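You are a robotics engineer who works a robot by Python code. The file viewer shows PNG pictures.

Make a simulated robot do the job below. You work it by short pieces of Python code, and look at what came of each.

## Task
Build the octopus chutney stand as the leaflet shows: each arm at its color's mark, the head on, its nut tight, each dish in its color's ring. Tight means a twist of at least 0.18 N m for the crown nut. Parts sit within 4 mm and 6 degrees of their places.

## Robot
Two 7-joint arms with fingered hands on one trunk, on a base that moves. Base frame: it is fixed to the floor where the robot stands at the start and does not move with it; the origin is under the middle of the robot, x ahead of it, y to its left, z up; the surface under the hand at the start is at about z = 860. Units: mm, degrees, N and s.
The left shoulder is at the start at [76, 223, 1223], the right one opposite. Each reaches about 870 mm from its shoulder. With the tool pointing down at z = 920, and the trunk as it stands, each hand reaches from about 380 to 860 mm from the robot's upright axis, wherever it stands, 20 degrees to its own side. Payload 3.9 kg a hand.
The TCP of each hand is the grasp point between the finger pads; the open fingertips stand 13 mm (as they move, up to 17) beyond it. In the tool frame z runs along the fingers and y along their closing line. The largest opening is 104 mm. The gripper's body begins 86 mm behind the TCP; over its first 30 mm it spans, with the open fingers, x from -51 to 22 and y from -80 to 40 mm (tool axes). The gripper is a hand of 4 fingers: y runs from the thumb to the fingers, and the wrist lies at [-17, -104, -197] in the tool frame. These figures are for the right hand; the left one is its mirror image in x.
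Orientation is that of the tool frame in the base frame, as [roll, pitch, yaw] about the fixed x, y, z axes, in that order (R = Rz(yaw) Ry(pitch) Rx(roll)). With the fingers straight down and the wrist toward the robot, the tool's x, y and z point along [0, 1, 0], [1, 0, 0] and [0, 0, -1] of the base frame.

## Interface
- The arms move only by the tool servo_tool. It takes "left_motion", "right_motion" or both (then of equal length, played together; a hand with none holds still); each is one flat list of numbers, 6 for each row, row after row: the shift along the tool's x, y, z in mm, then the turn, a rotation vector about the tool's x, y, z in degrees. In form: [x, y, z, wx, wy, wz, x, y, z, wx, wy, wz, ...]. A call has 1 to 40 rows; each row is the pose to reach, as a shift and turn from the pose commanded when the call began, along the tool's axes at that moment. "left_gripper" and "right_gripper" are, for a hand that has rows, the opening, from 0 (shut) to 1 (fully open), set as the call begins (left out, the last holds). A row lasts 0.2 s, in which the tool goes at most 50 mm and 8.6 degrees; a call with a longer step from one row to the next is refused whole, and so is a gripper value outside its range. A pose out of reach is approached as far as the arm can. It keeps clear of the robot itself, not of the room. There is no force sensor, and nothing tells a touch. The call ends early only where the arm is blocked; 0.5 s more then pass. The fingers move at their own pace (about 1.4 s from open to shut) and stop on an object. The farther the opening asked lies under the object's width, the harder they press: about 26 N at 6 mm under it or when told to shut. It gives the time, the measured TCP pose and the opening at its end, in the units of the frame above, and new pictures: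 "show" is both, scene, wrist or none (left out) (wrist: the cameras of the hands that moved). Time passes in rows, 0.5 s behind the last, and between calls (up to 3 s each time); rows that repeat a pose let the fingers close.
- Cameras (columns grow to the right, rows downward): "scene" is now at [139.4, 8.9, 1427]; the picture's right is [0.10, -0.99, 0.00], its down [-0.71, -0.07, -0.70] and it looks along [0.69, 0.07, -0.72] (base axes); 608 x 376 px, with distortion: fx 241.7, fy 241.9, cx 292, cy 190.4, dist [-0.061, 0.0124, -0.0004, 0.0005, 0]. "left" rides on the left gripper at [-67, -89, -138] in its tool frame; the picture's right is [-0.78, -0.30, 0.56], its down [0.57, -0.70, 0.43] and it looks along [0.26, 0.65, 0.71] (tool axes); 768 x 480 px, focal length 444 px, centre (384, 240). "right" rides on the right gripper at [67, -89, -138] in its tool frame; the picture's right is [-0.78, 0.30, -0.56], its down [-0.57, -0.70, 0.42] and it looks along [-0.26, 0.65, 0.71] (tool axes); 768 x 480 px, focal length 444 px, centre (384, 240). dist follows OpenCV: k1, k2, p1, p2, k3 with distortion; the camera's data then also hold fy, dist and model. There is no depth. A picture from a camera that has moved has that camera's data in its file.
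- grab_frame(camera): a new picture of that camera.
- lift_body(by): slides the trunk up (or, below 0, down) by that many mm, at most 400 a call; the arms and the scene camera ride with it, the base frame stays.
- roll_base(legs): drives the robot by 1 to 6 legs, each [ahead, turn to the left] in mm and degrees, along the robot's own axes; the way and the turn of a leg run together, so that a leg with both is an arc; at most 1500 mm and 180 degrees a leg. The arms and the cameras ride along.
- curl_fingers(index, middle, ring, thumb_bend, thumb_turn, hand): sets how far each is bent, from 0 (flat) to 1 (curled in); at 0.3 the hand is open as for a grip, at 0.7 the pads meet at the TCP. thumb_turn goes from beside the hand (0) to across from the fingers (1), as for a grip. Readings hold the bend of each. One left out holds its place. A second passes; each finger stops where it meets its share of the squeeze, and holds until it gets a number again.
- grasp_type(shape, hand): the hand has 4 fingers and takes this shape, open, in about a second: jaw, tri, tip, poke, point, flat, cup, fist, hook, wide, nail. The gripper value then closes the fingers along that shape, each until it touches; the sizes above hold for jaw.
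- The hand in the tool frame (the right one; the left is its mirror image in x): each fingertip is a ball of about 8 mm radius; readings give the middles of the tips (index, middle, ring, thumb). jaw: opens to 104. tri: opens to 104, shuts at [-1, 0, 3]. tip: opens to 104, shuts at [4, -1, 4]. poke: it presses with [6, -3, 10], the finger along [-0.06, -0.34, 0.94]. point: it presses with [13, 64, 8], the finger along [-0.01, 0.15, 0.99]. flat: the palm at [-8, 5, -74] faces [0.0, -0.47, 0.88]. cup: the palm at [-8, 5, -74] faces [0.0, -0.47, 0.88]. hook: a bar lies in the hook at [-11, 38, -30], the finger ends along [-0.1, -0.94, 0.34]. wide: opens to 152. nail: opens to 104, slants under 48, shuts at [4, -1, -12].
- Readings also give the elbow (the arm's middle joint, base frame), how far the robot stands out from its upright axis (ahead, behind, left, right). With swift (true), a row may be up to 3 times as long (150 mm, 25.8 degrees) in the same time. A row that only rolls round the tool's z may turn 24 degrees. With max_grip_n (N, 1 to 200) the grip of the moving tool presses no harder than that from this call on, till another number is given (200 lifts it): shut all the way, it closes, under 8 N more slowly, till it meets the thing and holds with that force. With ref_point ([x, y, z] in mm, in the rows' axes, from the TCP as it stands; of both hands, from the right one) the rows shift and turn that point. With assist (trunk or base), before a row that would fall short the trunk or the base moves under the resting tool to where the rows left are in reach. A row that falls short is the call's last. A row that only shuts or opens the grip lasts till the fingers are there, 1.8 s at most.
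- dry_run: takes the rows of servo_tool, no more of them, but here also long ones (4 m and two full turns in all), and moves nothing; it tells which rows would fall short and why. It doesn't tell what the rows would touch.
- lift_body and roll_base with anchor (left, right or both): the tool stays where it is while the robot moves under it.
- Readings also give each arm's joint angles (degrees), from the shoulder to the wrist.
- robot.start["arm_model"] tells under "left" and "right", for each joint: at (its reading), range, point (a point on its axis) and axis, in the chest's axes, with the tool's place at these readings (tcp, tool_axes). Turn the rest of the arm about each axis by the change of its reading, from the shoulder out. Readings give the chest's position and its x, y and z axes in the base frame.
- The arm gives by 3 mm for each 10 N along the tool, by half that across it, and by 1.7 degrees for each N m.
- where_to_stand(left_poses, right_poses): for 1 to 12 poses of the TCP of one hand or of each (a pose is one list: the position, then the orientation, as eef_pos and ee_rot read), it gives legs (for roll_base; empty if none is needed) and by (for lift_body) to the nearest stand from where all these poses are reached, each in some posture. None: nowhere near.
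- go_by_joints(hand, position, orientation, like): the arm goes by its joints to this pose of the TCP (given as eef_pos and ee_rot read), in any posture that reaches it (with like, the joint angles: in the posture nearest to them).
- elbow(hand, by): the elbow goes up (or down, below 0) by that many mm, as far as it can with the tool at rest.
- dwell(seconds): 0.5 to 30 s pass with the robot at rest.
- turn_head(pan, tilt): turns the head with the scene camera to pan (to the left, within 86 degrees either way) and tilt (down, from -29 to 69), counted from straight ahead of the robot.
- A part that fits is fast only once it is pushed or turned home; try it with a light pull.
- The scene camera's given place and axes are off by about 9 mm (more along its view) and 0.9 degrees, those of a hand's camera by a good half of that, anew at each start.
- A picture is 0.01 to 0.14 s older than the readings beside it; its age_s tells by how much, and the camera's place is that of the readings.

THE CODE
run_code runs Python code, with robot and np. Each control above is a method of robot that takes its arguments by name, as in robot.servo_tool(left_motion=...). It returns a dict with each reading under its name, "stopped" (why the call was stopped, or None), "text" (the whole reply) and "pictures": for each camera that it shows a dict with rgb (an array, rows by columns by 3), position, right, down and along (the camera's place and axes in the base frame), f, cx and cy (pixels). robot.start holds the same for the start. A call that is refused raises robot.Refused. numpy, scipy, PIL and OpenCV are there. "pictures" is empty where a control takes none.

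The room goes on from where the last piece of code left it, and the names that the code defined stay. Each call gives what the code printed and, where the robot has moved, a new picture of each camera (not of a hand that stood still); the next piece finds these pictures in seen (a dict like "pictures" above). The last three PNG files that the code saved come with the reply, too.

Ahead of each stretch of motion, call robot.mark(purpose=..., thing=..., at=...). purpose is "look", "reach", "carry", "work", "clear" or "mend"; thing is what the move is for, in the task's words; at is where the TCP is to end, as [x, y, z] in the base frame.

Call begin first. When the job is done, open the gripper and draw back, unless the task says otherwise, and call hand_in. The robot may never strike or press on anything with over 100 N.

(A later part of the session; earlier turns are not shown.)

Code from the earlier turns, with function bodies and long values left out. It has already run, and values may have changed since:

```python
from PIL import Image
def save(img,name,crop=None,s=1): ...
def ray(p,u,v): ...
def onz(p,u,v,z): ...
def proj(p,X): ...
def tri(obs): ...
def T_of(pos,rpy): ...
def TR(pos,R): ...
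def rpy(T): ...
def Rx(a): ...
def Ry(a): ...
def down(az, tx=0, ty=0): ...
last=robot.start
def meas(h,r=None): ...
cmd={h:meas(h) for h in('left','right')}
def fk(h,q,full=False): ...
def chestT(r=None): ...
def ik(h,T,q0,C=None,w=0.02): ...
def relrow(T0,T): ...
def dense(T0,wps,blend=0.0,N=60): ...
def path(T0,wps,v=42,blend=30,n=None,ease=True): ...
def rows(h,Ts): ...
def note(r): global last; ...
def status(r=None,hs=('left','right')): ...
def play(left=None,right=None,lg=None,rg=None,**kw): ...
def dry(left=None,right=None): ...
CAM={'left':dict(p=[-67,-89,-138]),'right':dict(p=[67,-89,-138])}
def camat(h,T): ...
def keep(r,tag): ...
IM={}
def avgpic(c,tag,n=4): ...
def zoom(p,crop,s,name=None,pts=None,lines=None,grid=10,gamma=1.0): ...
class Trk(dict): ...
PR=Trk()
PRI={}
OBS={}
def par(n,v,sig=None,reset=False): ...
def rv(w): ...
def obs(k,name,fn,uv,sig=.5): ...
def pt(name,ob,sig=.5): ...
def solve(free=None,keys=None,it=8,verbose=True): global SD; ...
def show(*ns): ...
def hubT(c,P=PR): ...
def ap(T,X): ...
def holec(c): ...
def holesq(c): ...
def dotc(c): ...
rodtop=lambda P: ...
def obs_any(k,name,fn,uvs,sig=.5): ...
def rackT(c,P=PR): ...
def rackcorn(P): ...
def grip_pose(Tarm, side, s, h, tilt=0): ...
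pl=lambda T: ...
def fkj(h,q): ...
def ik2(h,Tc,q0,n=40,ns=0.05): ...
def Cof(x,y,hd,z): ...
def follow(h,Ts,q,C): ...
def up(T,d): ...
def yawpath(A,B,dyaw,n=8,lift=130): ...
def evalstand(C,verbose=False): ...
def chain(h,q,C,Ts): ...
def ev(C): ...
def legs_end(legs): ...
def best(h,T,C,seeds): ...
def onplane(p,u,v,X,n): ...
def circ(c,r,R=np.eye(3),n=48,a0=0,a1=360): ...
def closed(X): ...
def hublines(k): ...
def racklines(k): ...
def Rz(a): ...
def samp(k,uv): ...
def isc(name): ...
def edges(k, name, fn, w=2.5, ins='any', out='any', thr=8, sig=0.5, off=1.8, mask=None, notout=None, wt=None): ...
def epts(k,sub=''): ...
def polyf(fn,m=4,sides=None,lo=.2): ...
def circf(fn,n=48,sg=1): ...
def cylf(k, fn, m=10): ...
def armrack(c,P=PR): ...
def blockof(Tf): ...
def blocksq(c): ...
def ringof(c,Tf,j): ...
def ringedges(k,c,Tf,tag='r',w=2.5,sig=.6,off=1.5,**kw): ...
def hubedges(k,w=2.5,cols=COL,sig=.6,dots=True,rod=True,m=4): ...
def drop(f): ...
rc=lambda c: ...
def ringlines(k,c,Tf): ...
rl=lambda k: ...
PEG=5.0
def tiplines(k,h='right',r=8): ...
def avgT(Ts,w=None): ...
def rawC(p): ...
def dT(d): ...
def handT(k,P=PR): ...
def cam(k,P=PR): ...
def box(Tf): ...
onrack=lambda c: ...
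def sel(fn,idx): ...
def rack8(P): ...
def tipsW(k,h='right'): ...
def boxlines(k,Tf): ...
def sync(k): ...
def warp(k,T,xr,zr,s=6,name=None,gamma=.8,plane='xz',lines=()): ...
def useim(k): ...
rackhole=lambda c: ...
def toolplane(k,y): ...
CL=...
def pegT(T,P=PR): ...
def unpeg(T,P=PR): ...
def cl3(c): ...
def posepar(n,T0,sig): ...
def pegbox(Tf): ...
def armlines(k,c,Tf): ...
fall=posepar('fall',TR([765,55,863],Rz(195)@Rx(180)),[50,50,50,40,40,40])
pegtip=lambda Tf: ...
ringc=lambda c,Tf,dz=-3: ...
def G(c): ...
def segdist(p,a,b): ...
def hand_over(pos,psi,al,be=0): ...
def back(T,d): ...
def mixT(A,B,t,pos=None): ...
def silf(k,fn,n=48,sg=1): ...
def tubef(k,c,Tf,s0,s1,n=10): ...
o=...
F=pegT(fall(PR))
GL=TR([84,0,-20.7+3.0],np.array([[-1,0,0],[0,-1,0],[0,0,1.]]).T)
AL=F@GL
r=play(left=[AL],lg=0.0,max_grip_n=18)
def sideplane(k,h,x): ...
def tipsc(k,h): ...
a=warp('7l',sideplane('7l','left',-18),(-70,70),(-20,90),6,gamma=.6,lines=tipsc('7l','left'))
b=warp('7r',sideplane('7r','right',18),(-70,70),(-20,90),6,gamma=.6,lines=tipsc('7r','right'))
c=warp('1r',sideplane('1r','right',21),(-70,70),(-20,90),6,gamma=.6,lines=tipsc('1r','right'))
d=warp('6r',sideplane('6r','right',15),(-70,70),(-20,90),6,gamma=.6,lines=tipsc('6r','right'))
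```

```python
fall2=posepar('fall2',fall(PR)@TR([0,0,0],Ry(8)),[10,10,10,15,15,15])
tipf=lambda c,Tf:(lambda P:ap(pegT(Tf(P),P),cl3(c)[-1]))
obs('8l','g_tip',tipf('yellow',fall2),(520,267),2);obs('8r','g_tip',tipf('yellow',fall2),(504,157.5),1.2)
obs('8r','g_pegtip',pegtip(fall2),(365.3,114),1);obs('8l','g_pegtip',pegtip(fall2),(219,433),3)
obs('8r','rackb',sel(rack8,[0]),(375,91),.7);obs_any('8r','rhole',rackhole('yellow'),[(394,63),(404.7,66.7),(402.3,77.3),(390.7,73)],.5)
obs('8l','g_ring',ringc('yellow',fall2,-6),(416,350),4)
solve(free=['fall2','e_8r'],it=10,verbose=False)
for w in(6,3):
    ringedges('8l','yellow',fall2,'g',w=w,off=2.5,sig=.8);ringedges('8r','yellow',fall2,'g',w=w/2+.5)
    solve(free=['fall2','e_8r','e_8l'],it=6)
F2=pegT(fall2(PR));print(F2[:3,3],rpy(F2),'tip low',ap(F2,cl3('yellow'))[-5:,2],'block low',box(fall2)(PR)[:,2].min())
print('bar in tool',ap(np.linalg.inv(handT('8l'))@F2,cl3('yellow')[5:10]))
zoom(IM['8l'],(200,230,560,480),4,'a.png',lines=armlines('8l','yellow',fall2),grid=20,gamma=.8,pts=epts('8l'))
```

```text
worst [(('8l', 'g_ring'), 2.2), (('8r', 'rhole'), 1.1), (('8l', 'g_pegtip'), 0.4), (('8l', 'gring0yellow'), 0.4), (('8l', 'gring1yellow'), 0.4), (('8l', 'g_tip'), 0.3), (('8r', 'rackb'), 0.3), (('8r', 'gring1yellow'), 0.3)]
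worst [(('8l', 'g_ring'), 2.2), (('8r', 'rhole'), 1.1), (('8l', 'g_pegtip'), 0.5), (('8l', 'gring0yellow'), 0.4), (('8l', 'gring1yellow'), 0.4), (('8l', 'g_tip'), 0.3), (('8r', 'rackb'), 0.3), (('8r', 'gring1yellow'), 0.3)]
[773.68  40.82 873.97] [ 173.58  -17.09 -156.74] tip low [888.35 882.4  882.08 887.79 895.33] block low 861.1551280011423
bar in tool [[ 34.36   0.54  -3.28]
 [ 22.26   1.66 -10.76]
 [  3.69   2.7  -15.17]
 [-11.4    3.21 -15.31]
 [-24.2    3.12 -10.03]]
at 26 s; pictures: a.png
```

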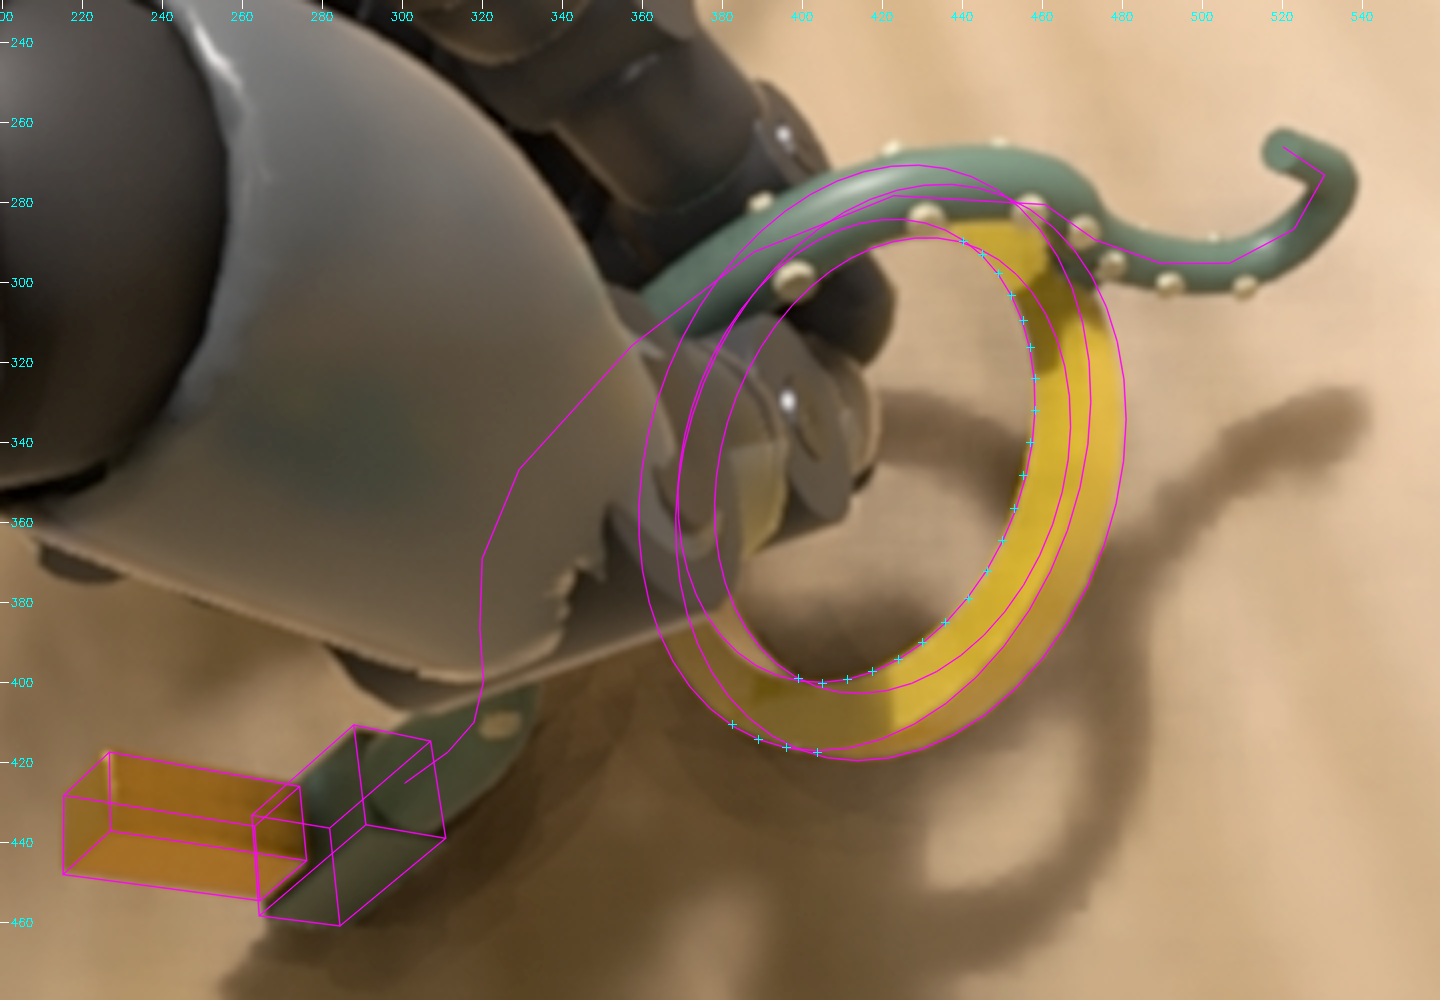

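```python
robot.mark(purpose='mend',thing='yellow arm',at=list(ap(F,[85,0,12])[0]))
T1=cmd['left']@TR([0,-2.5,6],np.eye(3))
r=play(left=[mixT(cmd['left'],T1,.5),T1])
r=play(left=[T1],lg=0.76);print(r['left_gripper_width'],r['left_fingertips'])
avgpic('left','9');avgpic('right','9')
zoom(IM['9l'],(200,200,600,480),3,'a.png',lines=armlines('9l','yellow',fall)+tiplines('9l','left'),grid=20,gamma=.8)
zoom(IM['9r'],(350,50,540,180),6,'b.png',lines=armlines('9r','yellow',fall)+tiplines('9r','left'),grid=20,gamma=.8)
```

```text
79.8 [[-11.1, 48.0, 4.6], [11.2, 47.0, 3.7], [30.0, -7.5, -53.8], [0.0, -48.2, 3.6]]
at 29 s; pictures: scene, left, a.png, b.png
```

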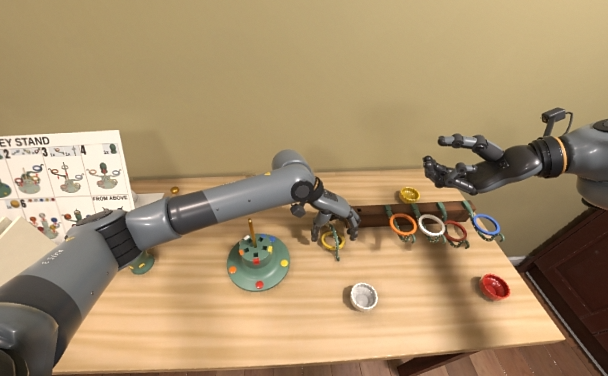

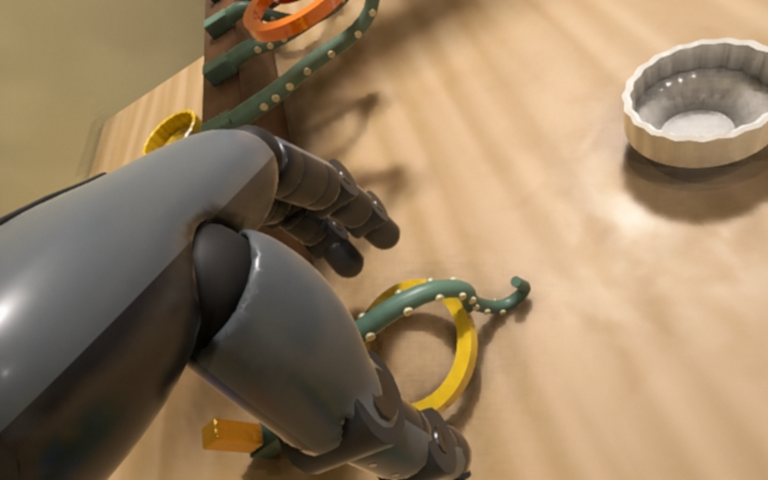

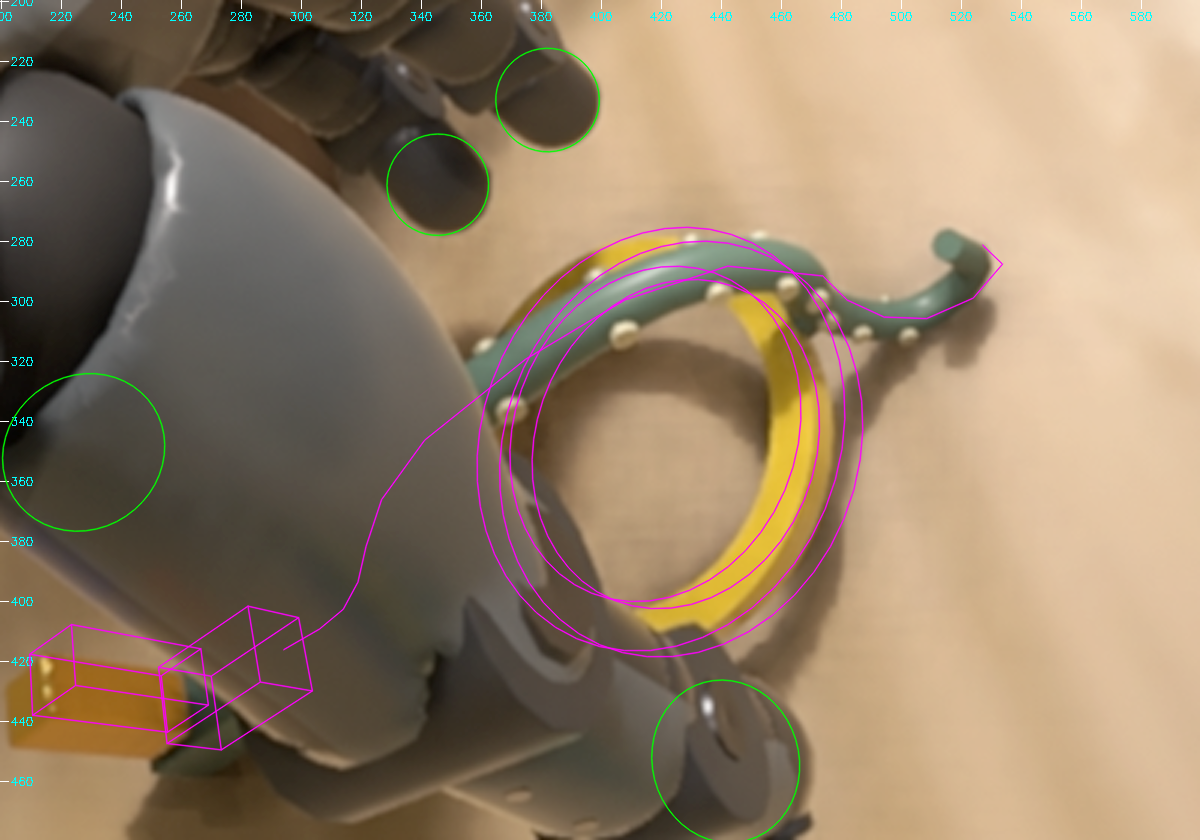

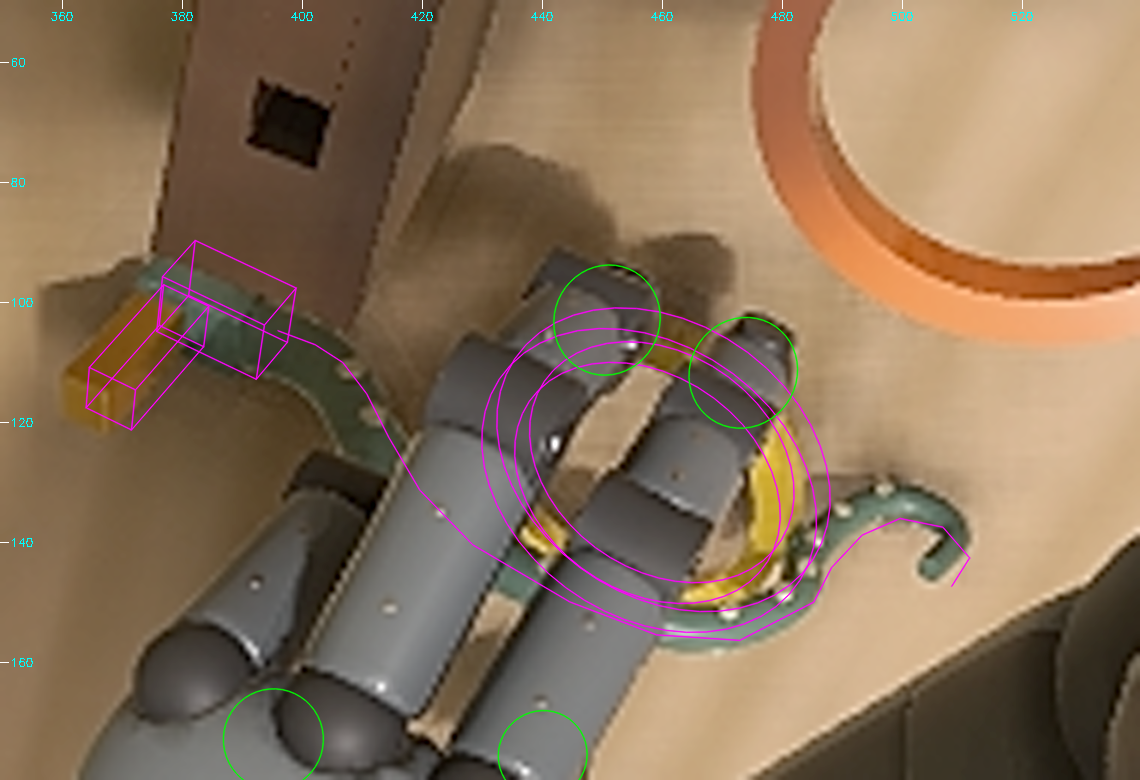

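```python
fall3=posepar('fall3',fall(PR),[10,10,10,8,8,8])
obs('9l','h_tip',tipf('yellow',fall3),(515.5,281),2);obs('9r','h_tip',tipf('yellow',fall3),(505,144.5),1.2)
obs('9r','h_pegtip',pegtip(fall3),(364,116.3),1);obs('9l','h_pegtip',pegtip(fall3),(208.5,434),2)
obs('9r','rackb',sel(rack8,[0]),(375,91),.7);obs_any('9r','rhole',rackhole('yellow'),[(394,63),(404.7,66.7),(402.3,77.3),(390.7,73)],.5)
OBS[('x','h_table')]=lambda P:np.array([box(fall3)(P)[:,2].min()-P['ztab'][0]])/.7
OBS.pop(('8l','g_ring'))
solve(free=['fall3','e_9r'],it=10,verbose=False)
for w in(6,3):
    o=[ringedges('9l','yellow',fall3,'h',w=w,off=2.5,sig=.8),ringedges('9r','yellow',fall3,'h',w=w/2+.5),ringedges('9l','orange',onrack('orange'),w=4,off=2.5,sig=.8),edges('9l','h_tube',tubef('9l','yellow',fall3,78,102),w+1,ins='green',notout='green',sig=1.5,off=3)]
    solve(it=3)
print(o)
F3=pegT(fall3(PR));print(F3[:3,3],rpy(F3),'tip low',ap(F3,cl3('yellow'))[-5:,2],'block low',box(fall3)(PR)[:,2].min(),PR['arm_yellow'],PR['blockh'],PR['peg'])
def ringmid(c):return np.array([PR['arm_'+c][0]-PEG,0,PR['arm_'+c][1]+PR['blockh'][0]-3])
def ringgrip(c,phi,deep=.7,below=False,tilt=0):
    # tool pose in the arm's peg frame; the tip balls (tool z=3.7) lie 'deep' past the ring's mid plane
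    y=Rz(phi)[:,0];z=np.array([0,0,1. if below else -1.]);R=np.stack([np.cross(y,z),y,z],1)@Ry(tilt)
    return TR(ringmid(c)-R@[0,0,3.7-deep],R)
GL=ringgrip('yellow',263,.7,True,7);AL=F3@GL
tl=np.array([[-10.5,37.5,4.3],[11,37.5,3.8],[0,-38,3.6],[30,0,-30],[30,22,-24]])
print(ap(GL,tl)-ringmid('yellow'),ap(AL,tl)[:,2],AL[:3,2],'bar',ap(np.linalg.inv(GL),cl3('yellow')[4:9]))
print('move',relrow(handT('9l'),AL))
zoom(IM['9l'],(190,230,560,480),4,'a.png',lines=armlines('9l','yellow',fall3),grid=20,gamma=.8,pts=epts('9l'))
GY=ringgrip('yellow',140);BY=hubT('yellow')@GY
C=chestT();qLn=np.array(last['left_joint angles']);qRn=np.array(last['right_joint angles'])
def hand_over(pos,psi,al,ga=0):
    R=Rz(psi)@np.array([[-1,0,0],[0,0,-1],[0,-1,0.]]).T@Rx(al)@Rz(ga)
    return TR(np.array(pos)-R@ringmid('yellow'),R)
for pos in([700,0,1170],[660,-10,1150]):
  for psi in(0,15):
    for al in(-25,-10):
      for ga in(-25,0,20):
        Hh=hand_over(pos,psi,al,ga);TL=Hh@GL;TRr=Hh@GY
        r1,q1=chain('left',qLn,C,[up(AL,200),TL]);r2,q2=chain('right',qRn,C,[back(TRr,100),TRr,up(BY,120),BY])
        print(pos,psi,al,ga,r1,r2,'Lcam',(TL@CAM['left'])[:3,3].round(),'Lwr',ap(TL,[17,-104,-197])[0].round())
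```

```text
worst [(('9r', 'hring0yellow'), 2.0), (('9r', 'hring1yellow'), 1.7), (('6s', 'f_arch'), 1.6), (('x', 'block_on_rack'), 1.3), (('7r', 'fring0yellow'), 1.3), (('6l', 'f_tube'), 1.3), (('3l', 'bwhite'), 1.1), (('7r', 'f_pegtip'), 1.1)]
worst [(('9r', 'hring0yellow'), 2.2), (('6s', 'f_arch'), 1.6), (('x', 'block_on_rack'), 1.3), (('7r', 'fring0yellow'), 1.3), (('6l', 'f_tube'), 1.3), (('9l', 'h_tube'), 1.2), (('3l', 'bwhite'), 1.1), (('7r', 'f_pegtip'), 1.1)]
[[8, 17], [7, 6], [7, 8], 5]
[777.24  43.56 872.44] [ 179.97   -9.95 -157.38] tip low [871.52 864.82 863.57 868.63 876.48] block low 860.5191924513365 [89.3  5.1] [11.23] [ 4.85  4.5  25.17]
[[  5.62 -38.47   2.57]
 [-15.5  -35.88  -0.55]
 [  4.56  37.73   0.6 ]
 [-25.56   3.14 -36.41]
 [-28.97 -18.61 -30.45]] [872.31 871.73 874.11 905.34 898.87] [-0.05 -0.01 -1.  ] bar [[ 42.92   5.03 -10.19]
 [ 34.02   3.81 -19.14]
 [ 21.93   2.23 -26.57]
 [  3.46  -0.09 -30.85]
 [-11.54  -1.91 -30.88]]
move [np.float64(5.716169784123167), np.float64(2.371179349612305), np.float64(22.307720841867194), np.float64(-0.12584078501243642), np.float64(6.781256769422623), np.float64(-9.099326461741558)]
[700, 0, 1170] 0 -25 -25 [(0, 30), (0, 19)] [(0, 14), (0, 17), (0, 21), (0, 22)] Lcam [ 582.  133. 1197.] Lwr [ 639.  217. 1178.]
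[700, 0, 1170] 0 -25 0 [(0, 30), (0, 30)] [(139, 0), (0, 16), (0, 21), (0, 22)] Lcam [ 606.  152. 1155.] Lwr [ 680.  225. 1162.]
[700, 0, 1170] 0 -25 20 [(0, 30), (0, 40)] [(277, 0), (377, 0), (0, 21), (0, 22)] Lcam [ 638.  164. 1130.] Lwr [ 716.  225. 1161.]
[700, 0, 1170] 0 -10 -25 [(0, 30), (0, 22)] [(0, 18), (0, 18), (0, 21), (0, 22)] Lcam [ 582.  135. 1162.] Lwr [ 639.  212. 1122.]
[700, 0, 1170] 0 -10 0 [(0, 30), (0, 34)] [(63, 0), (238, 0), (0, 20), (0, 22)] Lcam [ 606.  143. 1116.] Lwr [ 680.  215. 1104.]
[700, 0, 1170] 0 -10 20 [(0, 30), (0, 31)] [(261, 0), (376, 0), (0, 20), (0, 22)] Lcam [ 638.  148. 1089.] Lwr [ 716.  215. 1103.]
[700, 0, 1170] 15 -25 -25 [(0, 30), (0, 12)] [(0, 38), (0, 32), (0, 21), (0, 22)] Lcam [ 552.   98. 1197.] Lwr [ 584.  194. 1178.]
[700, 0, 1170] 15 -25 0 [(0, 30), (0, 16)] [(0, 14), (0, 29), (0, 21), (0, 22)] Lcam [ 570.  123. 1155.] Lwr [ 622.  212. 1162.]
[700, 0, 1170] 15 -25 20 [(0, 30), (0, 25)] [(0, 14), (0, 32), (0, 21), (0, 22)] Lcam [ 598.  143. 1130.] Lwr [ 657.  222. 1161.]
[700, 0, 1170] 15 -10 -25 [(0, 30), (0, 16)] [(0, 41), (0, 32), (0, 21), (0, 22)] Lcam [ 551.  100. 1162.] Lwr [ 586.  189. 1122.]
[700, 0, 1170] 15 -10 0 [(0, 30), (0, 21)] [(0, 15), (0, 27), (0, 21), (0, 22)] Lcam [ 572.  114. 1116.] Lwr [ 625.  203. 1104.]
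[700, 0, 1170] 15 -10 20 [(0, 30), (0, 29)] [(0, 14), (0, 30), (0, 21), (0, 22)] Lcam [ 602.  127. 1089.] Lwr [ 660.  212. 1103.]
[660, -10, 1150] 0 -25 -25 [(0, 30), (0, 11)] [(0, 2), (0, 5), (0, 21), (0, 22)] Lcam [ 542.  123. 1177.] Lwr [ 599.  207. 1158.]
[660, -10, 1150] 0 -25 0 [(0, 30), (0, 22)] [(171, 0), (265, 0), (0, 21), (0, 22)] Lcam [ 566.  142. 1135.] Lwr [ 640.  215. 1142.]
[660, -10, 1150] 0 -25 20 [(0, 30), (0, 31)] [(292, 0), (376, 0), (0, 21), (0, 22)] Lcam [ 598.  154. 1110.] Lwr [ 676.  215. 1141.]
[660, -10, 1150] 0 -10 -25 [(0, 30), (0, 15)] [(0, 10), (0, 6), (0, 21), (0, 22)] Lcam [ 542.  125. 1142.] Lwr [ 599.  202. 1102.]
[660, -10, 1150] 0 -10 0 [(0, 30), (0, 26)] [(26, 0), (203, 0), (0, 20), (0, 22)] Lcam [ 566.  133. 1096.] Lwr [ 640.  205. 1084.]
[660, -10, 1150] 0 -10 20 [(0, 30), (0, 32)] [(201, 0), (326, 0), (0, 20), (0, 22)] Lcam [ 598.  138. 1069.] Lwr [ 676.  205. 1083.]
[660, -10, 1150] 15 -25 -25 [(0, 30), (0, 7)] [(0, 29), (0, 24), (0, 21), (0, 22)] Lcam [ 512.   88. 1177.] Lwr [ 544.  184. 1158.]
[660, -10, 1150] 15 -25 0 [(0, 30), (0, 9)] [(0, 11), (0, 24), (0, 21), (0, 22)] Lcam [ 530.  113. 1135.] Lwr [ 582.  202. 1142.]
[660, -10, 1150] 15 -25 20 [(0, 30), (0, 17)] [(0, 12), (0, 27), (0, 21), (0, 22)] Lcam [ 558.  133. 1110.] Lwr [ 617.  212. 1141.]
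[660, -10, 1150] 15 -10 -25 [(0, 30), (0, 11)] [(0, 31), (0, 23), (0, 21), (0, 22)] Lcam [ 511.   90. 1142.] Lwr [ 546.  179. 1102.]
[660, -10, 1150] 15 -10 0 [(0, 30), (0, 13)] [(15, 0), (0, 17), (0, 21), (0, 22)] Lcam [ 532.  104. 1096.] Lwr [ 585.  193. 1084.]
[660, -10, 1150] 15 -10 20 [(0, 30), (0, 22)] [(72, 0), (0, 22), (0, 21), (0, 22)] Lcam [ 562.  117. 1069.] Lwr [ 620.  202. 1083.]
at 29 s; pictures: a.png
```

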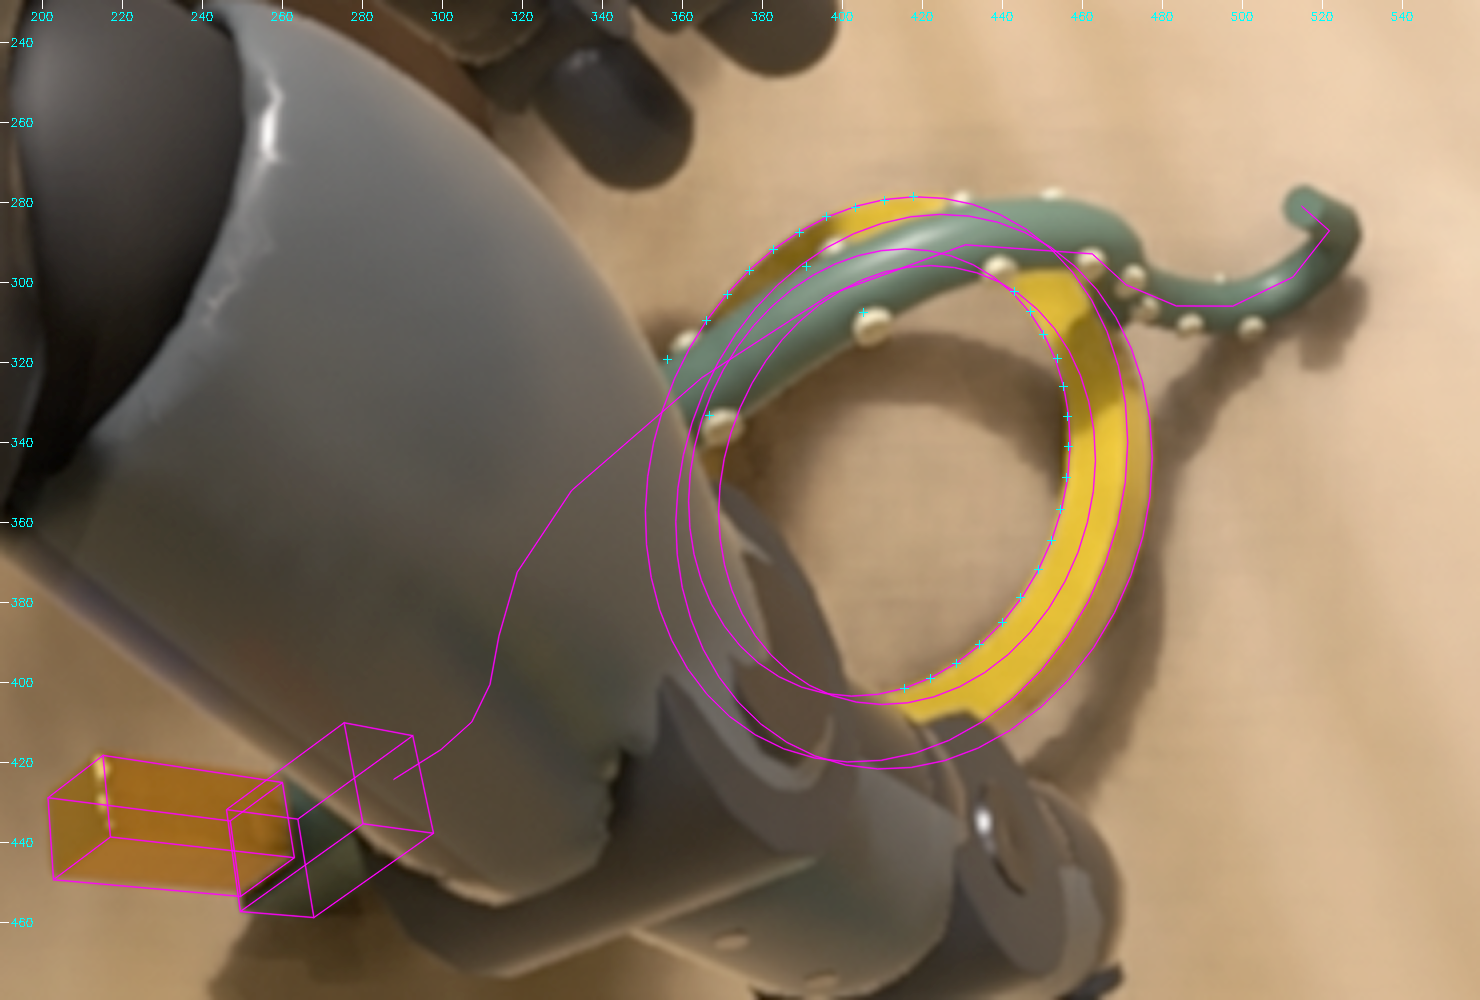

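```python
def links(h,q,C=None):
    C=chestT() if C is None else C
    p,R,J,Pp=fkj(h,np.array(q,float));A=J[3:].T/200
    e=Pp[4];w=e+A[4]*((Pp[5]-e)@A[4]);
    return ap(C,[Pp[1],Pp[3],e,w,Pp[5],Pp[6],p])
def rodclear(h,q):
    Lk=links(h,q);rt=rodtop(PR)
    return [round(segdist(rt,Lk[i],Lk[i+1])) for i in(2,3,4,5)]
print(links('left',qLn),rodclear('left',qLn))
for phi,tl in((263,7),(270,7),(270,3),(278,7)):
    T=F3@ringgrip('yellow',phi,.7,True,tl)
    q,e,m=ik2('left',np.linalg.inv(C)@T,qLn,ns=0);print(phi,tl,q.round(),rodclear('left',q),links('left',q)[1:5].round().tolist())
    q,e,m=ik2('left',np.linalg.inv(C)@T,qLn+[15,5,-20,0,0,0,0],ns=0);print('   elbow up',q.round(),round(m),rodclear('left',q),links('left',q)[1:5].round().tolist())
avgpic('scene','9')
Lk=links('left',qLn)
zoom(IM['9s'],(100,120,380,300),5,'a.png',lines=[proj(cam('9s'),Lk)]+[(proj(cam('9s'),closed(circ(Lk[2]*.3+Lk[3]*.7,r))),(0,255,0)) for r in(30,40)],grid=20)
```

```text
[[ 248.1   241.88 1223.49]
 [ 463.15  380.75 1085.6 ]
 [ 540.04  297.79 1082.83]
 [ 653.09   96.88 1106.53]
 [ 705.7   124.62 1090.7 ]
 [ 710.12   91.28 1047.1 ]
 [ 694.66   10.64  899.02]] [63, 126, 133, 144]
263 7 [ 49.  36. -64. 106.  59. -56.   7.] [47, 106, 111, 134] [[453.0, 386.0, 1076.0], [521.0, 297.0, 1065.0], [616.0, 86.0, 1074.0], [672.0, 111.0, 1075.0]]
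   elbow up [ 60.  41. -75. 107.  63. -47.  12.] 37 [54, 102, 111, 134] [[474.0, 398.0, 1125.0], [536.0, 307.0, 1100.0], [615.0, 91.0, 1070.0], [672.0, 111.0, 1075.0]]
270 7 [ 50.  35. -62. 105.  65. -56.  -4.] [45, 107, 113, 136] [[454.0, 385.0, 1077.0], [526.0, 298.0, 1067.0], [628.0, 91.0, 1078.0], [683.0, 118.0, 1072.0]]
   elbow up [ 60.  40. -74. 105.  71. -46.   0.] 39 [55, 103, 113, 136] [[475.0, 397.0, 1126.0], [540.0, 308.0, 1102.0], [626.0, 94.0, 1075.0], [683.0, 118.0, 1072.0]]
270 3 [ 50.  34. -61. 102.  71. -57.  -7.] [44, 110, 119, 140] [[456.0, 381.0, 1076.0], [532.0, 297.0, 1068.0], [643.0, 94.0, 1082.0], [696.0, 123.0, 1070.0]]
   elbow up [ 60.  40. -72. 103.  78. -48.  -3.] 41 [57, 108, 119, 140] [[476.0, 393.0, 1125.0], [546.0, 307.0, 1103.0], [641.0, 97.0, 1080.0], [696.0, 123.0, 1070.0]]
278 7 [ 50.  35. -60. 102.  73. -57. -17.] [46, 111, 119, 140] [[457.0, 382.0, 1078.0], [533.0, 298.0, 1070.0], [644.0, 95.0, 1084.0], [697.0, 123.0, 1070.0]]
   elbow up [ 60.  40. -72. 103.  80. -47. -14.] 41 [59, 109, 119, 140] [[477.0, 393.0, 1127.0], [547.0, 307.0, 1105.0], [642.0, 97.0, 1082.0], [697.0, 123.0, 1070.0]]
at 29 s; pictures: a.png
```

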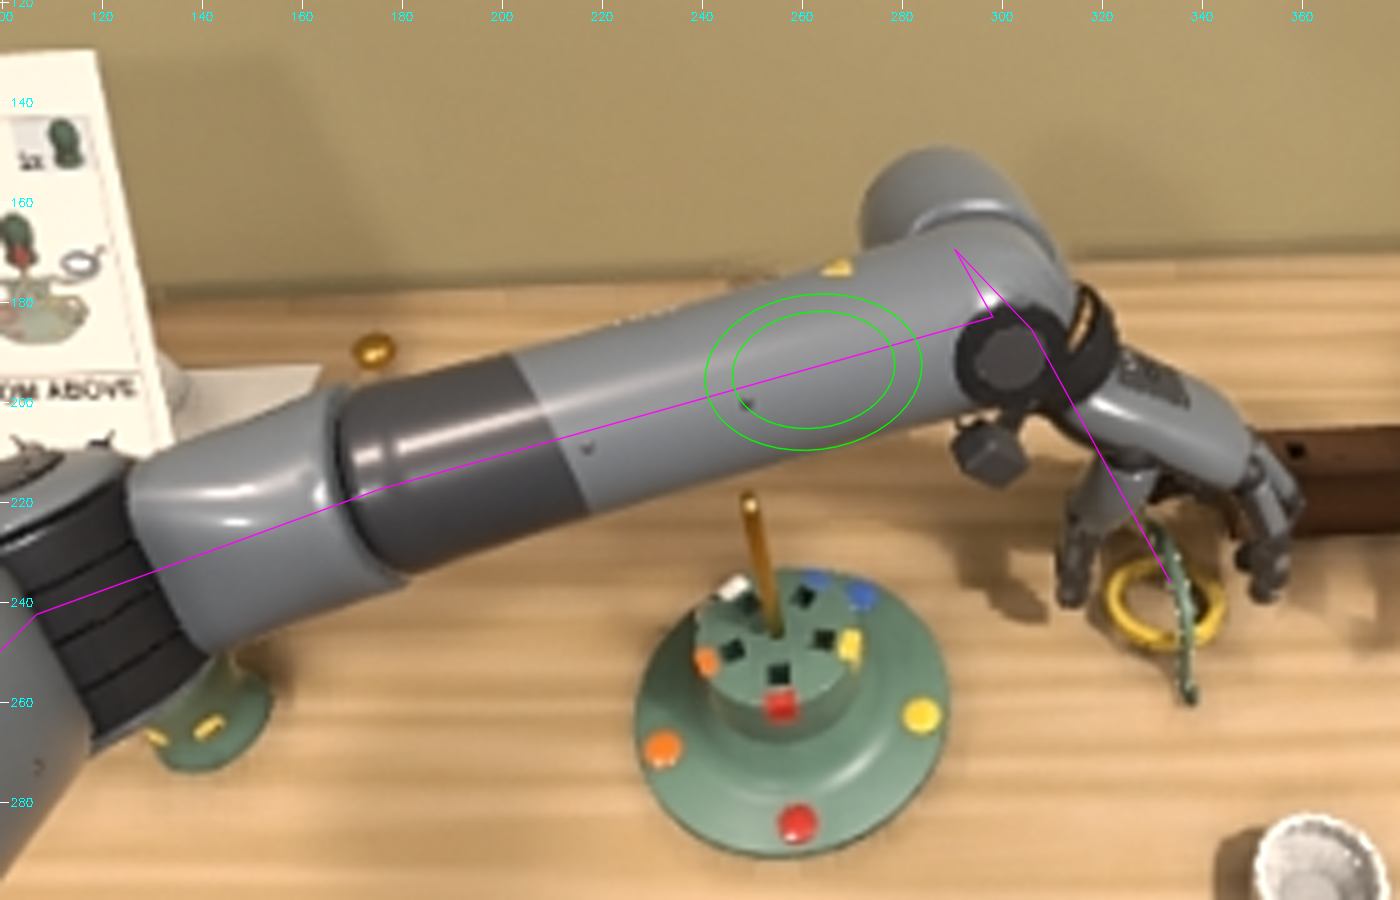

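```python
GL=ringgrip('yellow',258,.7,True,8);AL=F3@GL
robot.mark(purpose='mend',thing='yellow arm',at=list(AL[:3,3]))
sync('9l')
r=note(robot.elbow(hand='left',by=70));print(r['left_elbow'],rodclear('left',r['left_joint angles']),r['left_eef_pos'],cmd['left'][:3,3])
q,e,m=ik2('left',np.linalg.inv(chestT())@AL,r['left_joint angles'],ns=0);print(rodclear('left',q))
if rodclear('left',q)[0]>54:
    r=play(left=path(cmd['left'],[AL],v=16));status(hs=['left']);print(r['left_elbow'],rodclear('left',r['left_joint angles']))
    r=play(left=[AL],lg=0.0,max_grip_n=18);print(r['left_gripper_width'],r['left_fingertips'])
    avgpic('left','10');avgpic('right','10')
    zoom(IM['10l'],(160,190,560,480),3,'a.png',lines=armlines('10l','yellow',fall3)+tiplines('10l','left'),grid=20,gamma=.8)
    zoom(IM['10r'],(350,50,540,180),6,'b.png',lines=armlines('10r','yellow',fall3)+tiplines('10r','left'),grid=20,gamma=.8)
```

```text
sync left [-1.4  -1.12  1.04] [0.13 0.22 0.  ]
[487.2, 393.6, 1162.4] [87, 124, 135, 145] [695.4, 12.5, 899.8] [696.13  12.22 899.86]
[58, 100, 111, 133]
t 31.3 stopped None chest [193.7, 11.9, 1218.2] base [193.6, 12.1, 8.1]
left [700.2, 10.1, 877.9] [-178.1, 1.8, 34.4] w 79.9 err [ 1.6  -0.61  1.01] [-0.19 -0.05 -0.09] q [64.5, 41.5, -81.8, 108.3, 57.5, -44.0, 24.4]
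[486.6, 398.0, 1148.2] [57, 101, 111, 134]
55.3 [[-10.4, 34.0, 4.0], [10.5, 33.0, 3.7], [29.8, -6.6, -55.1], [-0.3, -38.3, 2.8]]
at 33 s; pictures: scene, left, a.png, b.png
```

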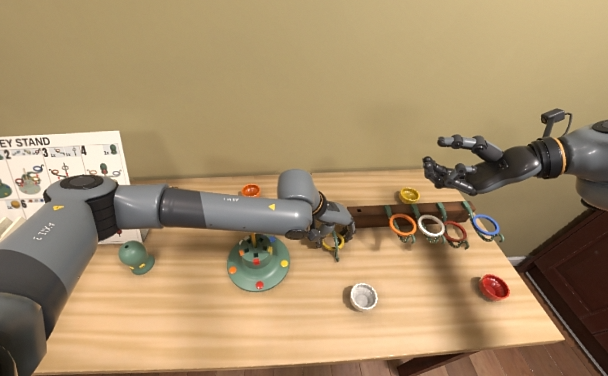

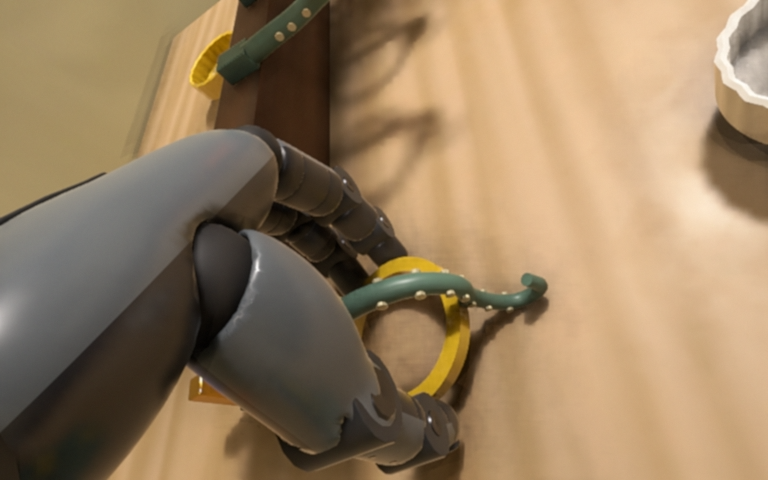

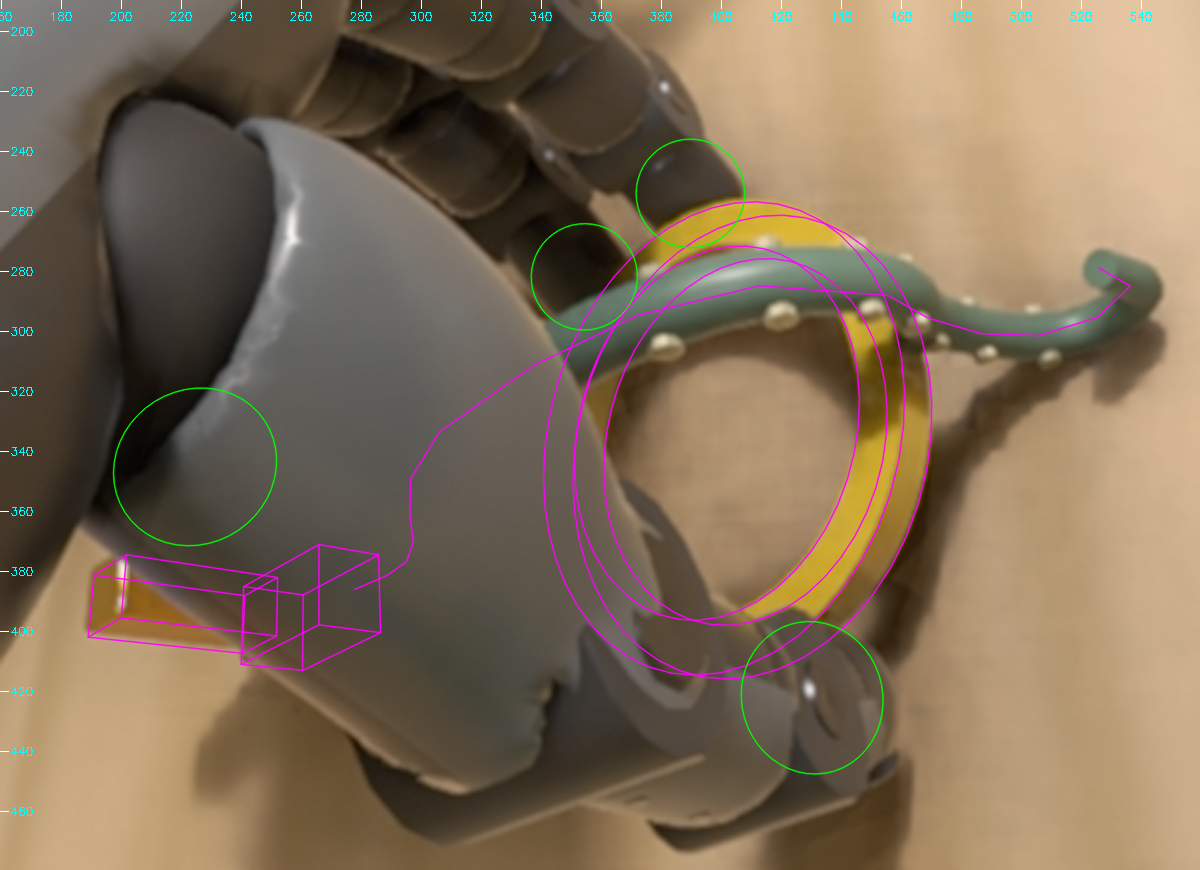

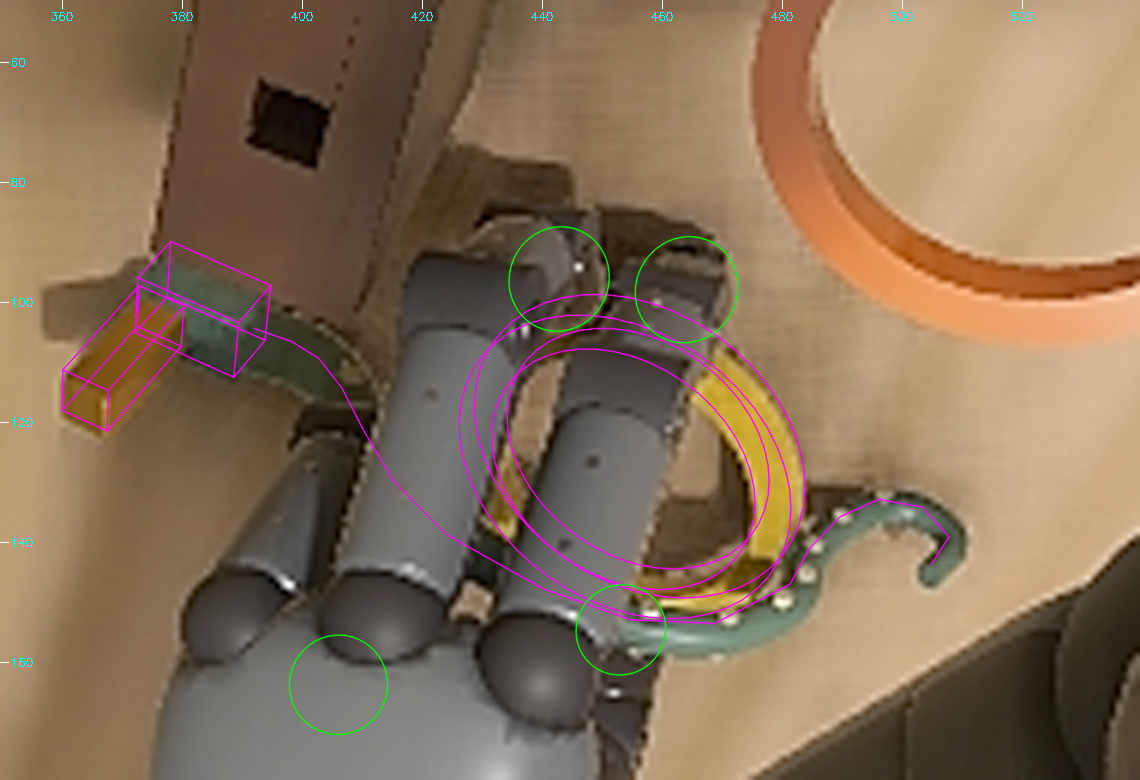

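```python
r=play(left=[up(cmd['left'],d) for d in(4,11,20,27,30)]);print(r['left_gripper_width'],r['left_fingertips'])
avgpic('left','11');avgpic('right','11')
def diffpic(k1,k2,crop,s,name):
    a=zoom(IM[k1],crop,s,grid=20,gamma=.8);b=zoom(IM[k2],crop,s,grid=20,gamma=.8)
    Image.fromarray(np.vstack([a,b]) if a.shape[1]>a.shape[0] else np.hstack([a,b])).save(name)
diffpic('10l','11l',(170,240,570,450),3,'a.png')
```

```text
49.8 [[-9.8, 32.9, 4.1], [10.7, 30.8, 4.4], [30.0, -5.1, -64.8], [0.3, -36.7, 3.3]]
at 34 s; pictures: scene, left, a.png
```

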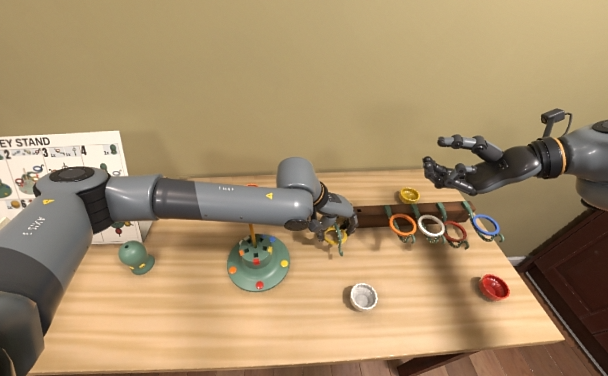

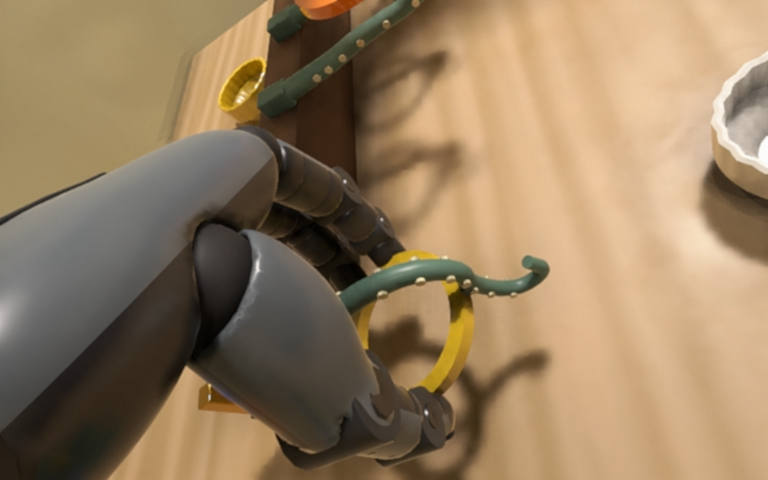

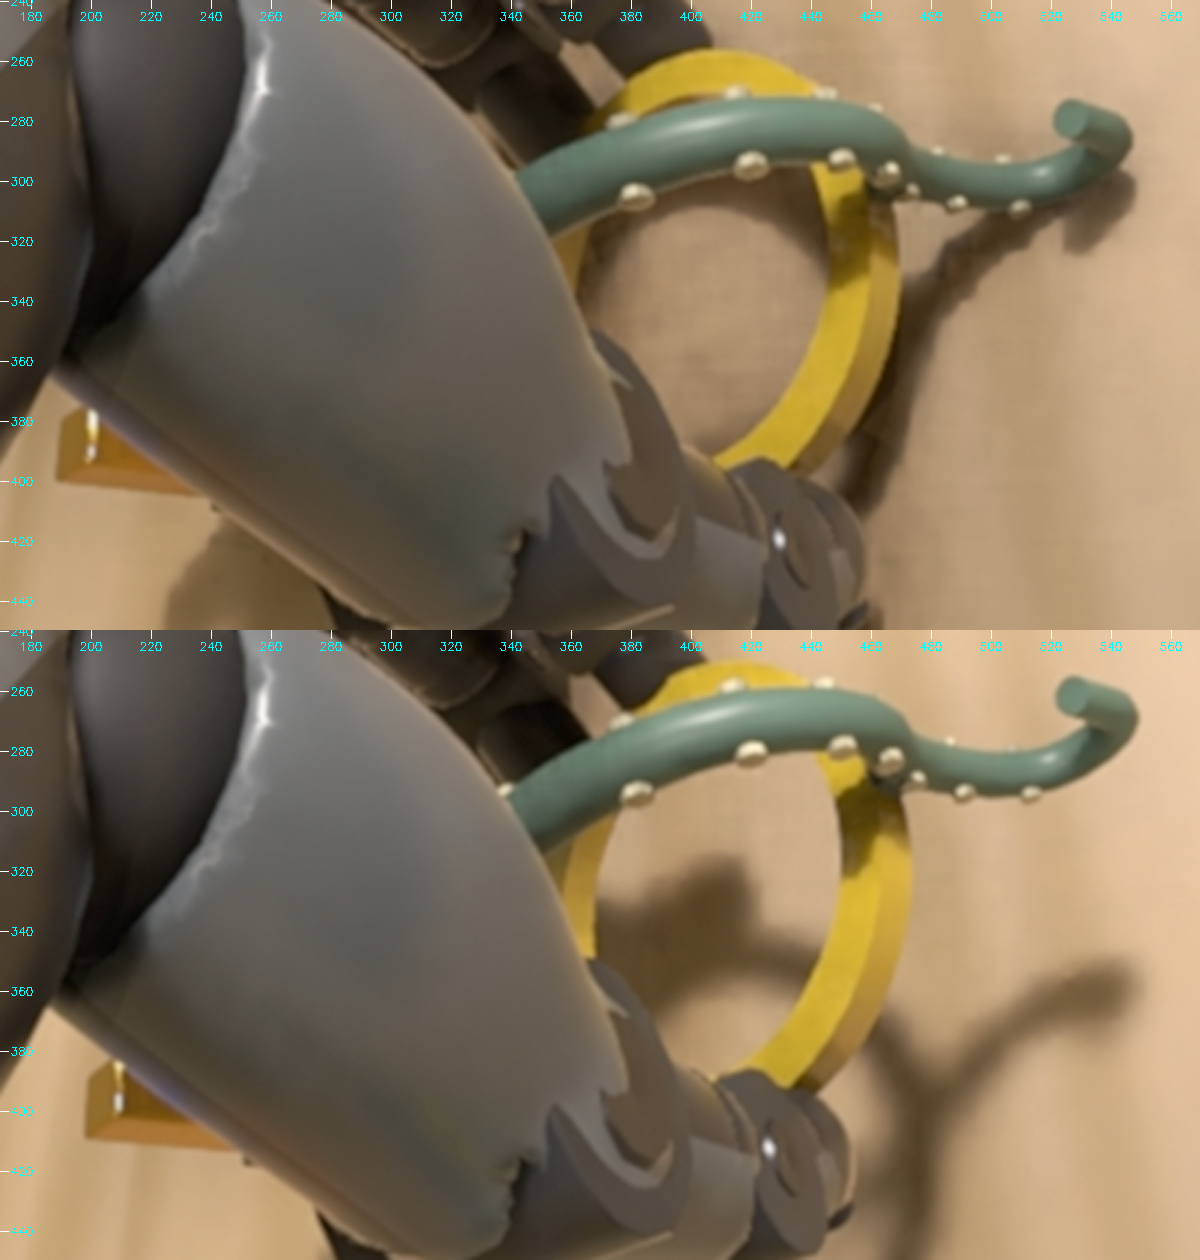

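```python
def inhand(n,k,Trel,sig=[8,8,8,10,10,10]):
    # pose tied to the hand in picture k; Trel: root frame in tool frame
    par(n,np.zeros(6),sig,reset=True);useim(k);Trel=Trel.copy()
    Cc=TR([85,0,0],np.eye(3));Ci=np.linalg.inv(Cc)
    return lambda P:handT(k,P)@Trel@Cc@dT(P[n])@Ci
rel0=np.linalg.inv(handT('10l'))@fall3(PR)
h11=inhand('h11','11l',rel0)
obs('11l','i_tip',tipf('yellow',h11),(527,262),1.5)
obs('11l','i_peg',sel(pegbox(h11),[6]),(198.5,408.5),1.5)
q=proj(cam('11l'),pegbox(h11)(PR));print(q)
j=4+int(np.argmin(np.linalg.norm(q[4:]-[189,401],axis=1)));obs('11l','i_peg',sel(pegbox(h11),[j]),(198.5,408.5),1.5)
solve(free=['h11'],it=5,verbose=False)
for w in(7,4,2.5):
    o=ringedges('11l','yellow',h11,'i',w=w,off=2.5,sig=.8);solve(free=['h11'],it=5,verbose=False)
print(o,PR['h11'])
Rel=np.linalg.inv(handT('11l'))@pegT(h11(PR))
print('tips rel ring mid',ap(np.linalg.inv(Rel),last['left_fingertips'])-ringmid('yellow'))
print('before',ap(np.linalg.inv(pegT(rel0)),IM['10l']['read']['left_fingertips'])-ringmid('yellow'))
zoom(IM['11l'],(170,220,570,460),3,'a.png',lines=armlines('11l','yellow',h11)+tiplines('11l','left'),grid=20,gamma=.8,pts=epts('11l'))
zoom(IM['11r'],(330,50,540,200),6,'b.png',lines=armlines('11r','yellow',h11)+tiplines('11r','left'),grid=20,gamma=.8)
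avgpic('left','11b')
diffpic('11l','11bl',(170,240,570,450),3,'c.png')
```

```text
[[251.68 401.48]
 [252.04 382.  ]
 [241.04 388.06]
 [240.42 407.28]
 [199.92 395.46]
 [201.69 374.44]
 [190.88 381.19]
 [188.87 401.9 ]]
[8, 12] [ 3.26 -1.06 -0.14 -0.92  2.51 -3.15]
tips rel ring mid [[ -0.1  -34.57   0.85]
 [-19.77 -29.37  -2.42]
 [-20.76   9.   -72.97]
 [  0.69  35.75   0.12]]
before [[  1.75 -36.96   1.11]
 [-18.26 -31.74  -2.05]
 [-20.92   9.46 -62.83]
 [  6.97  35.82  -1.26]]
at 34 s; pictures: a.png, b.png, c.png
```

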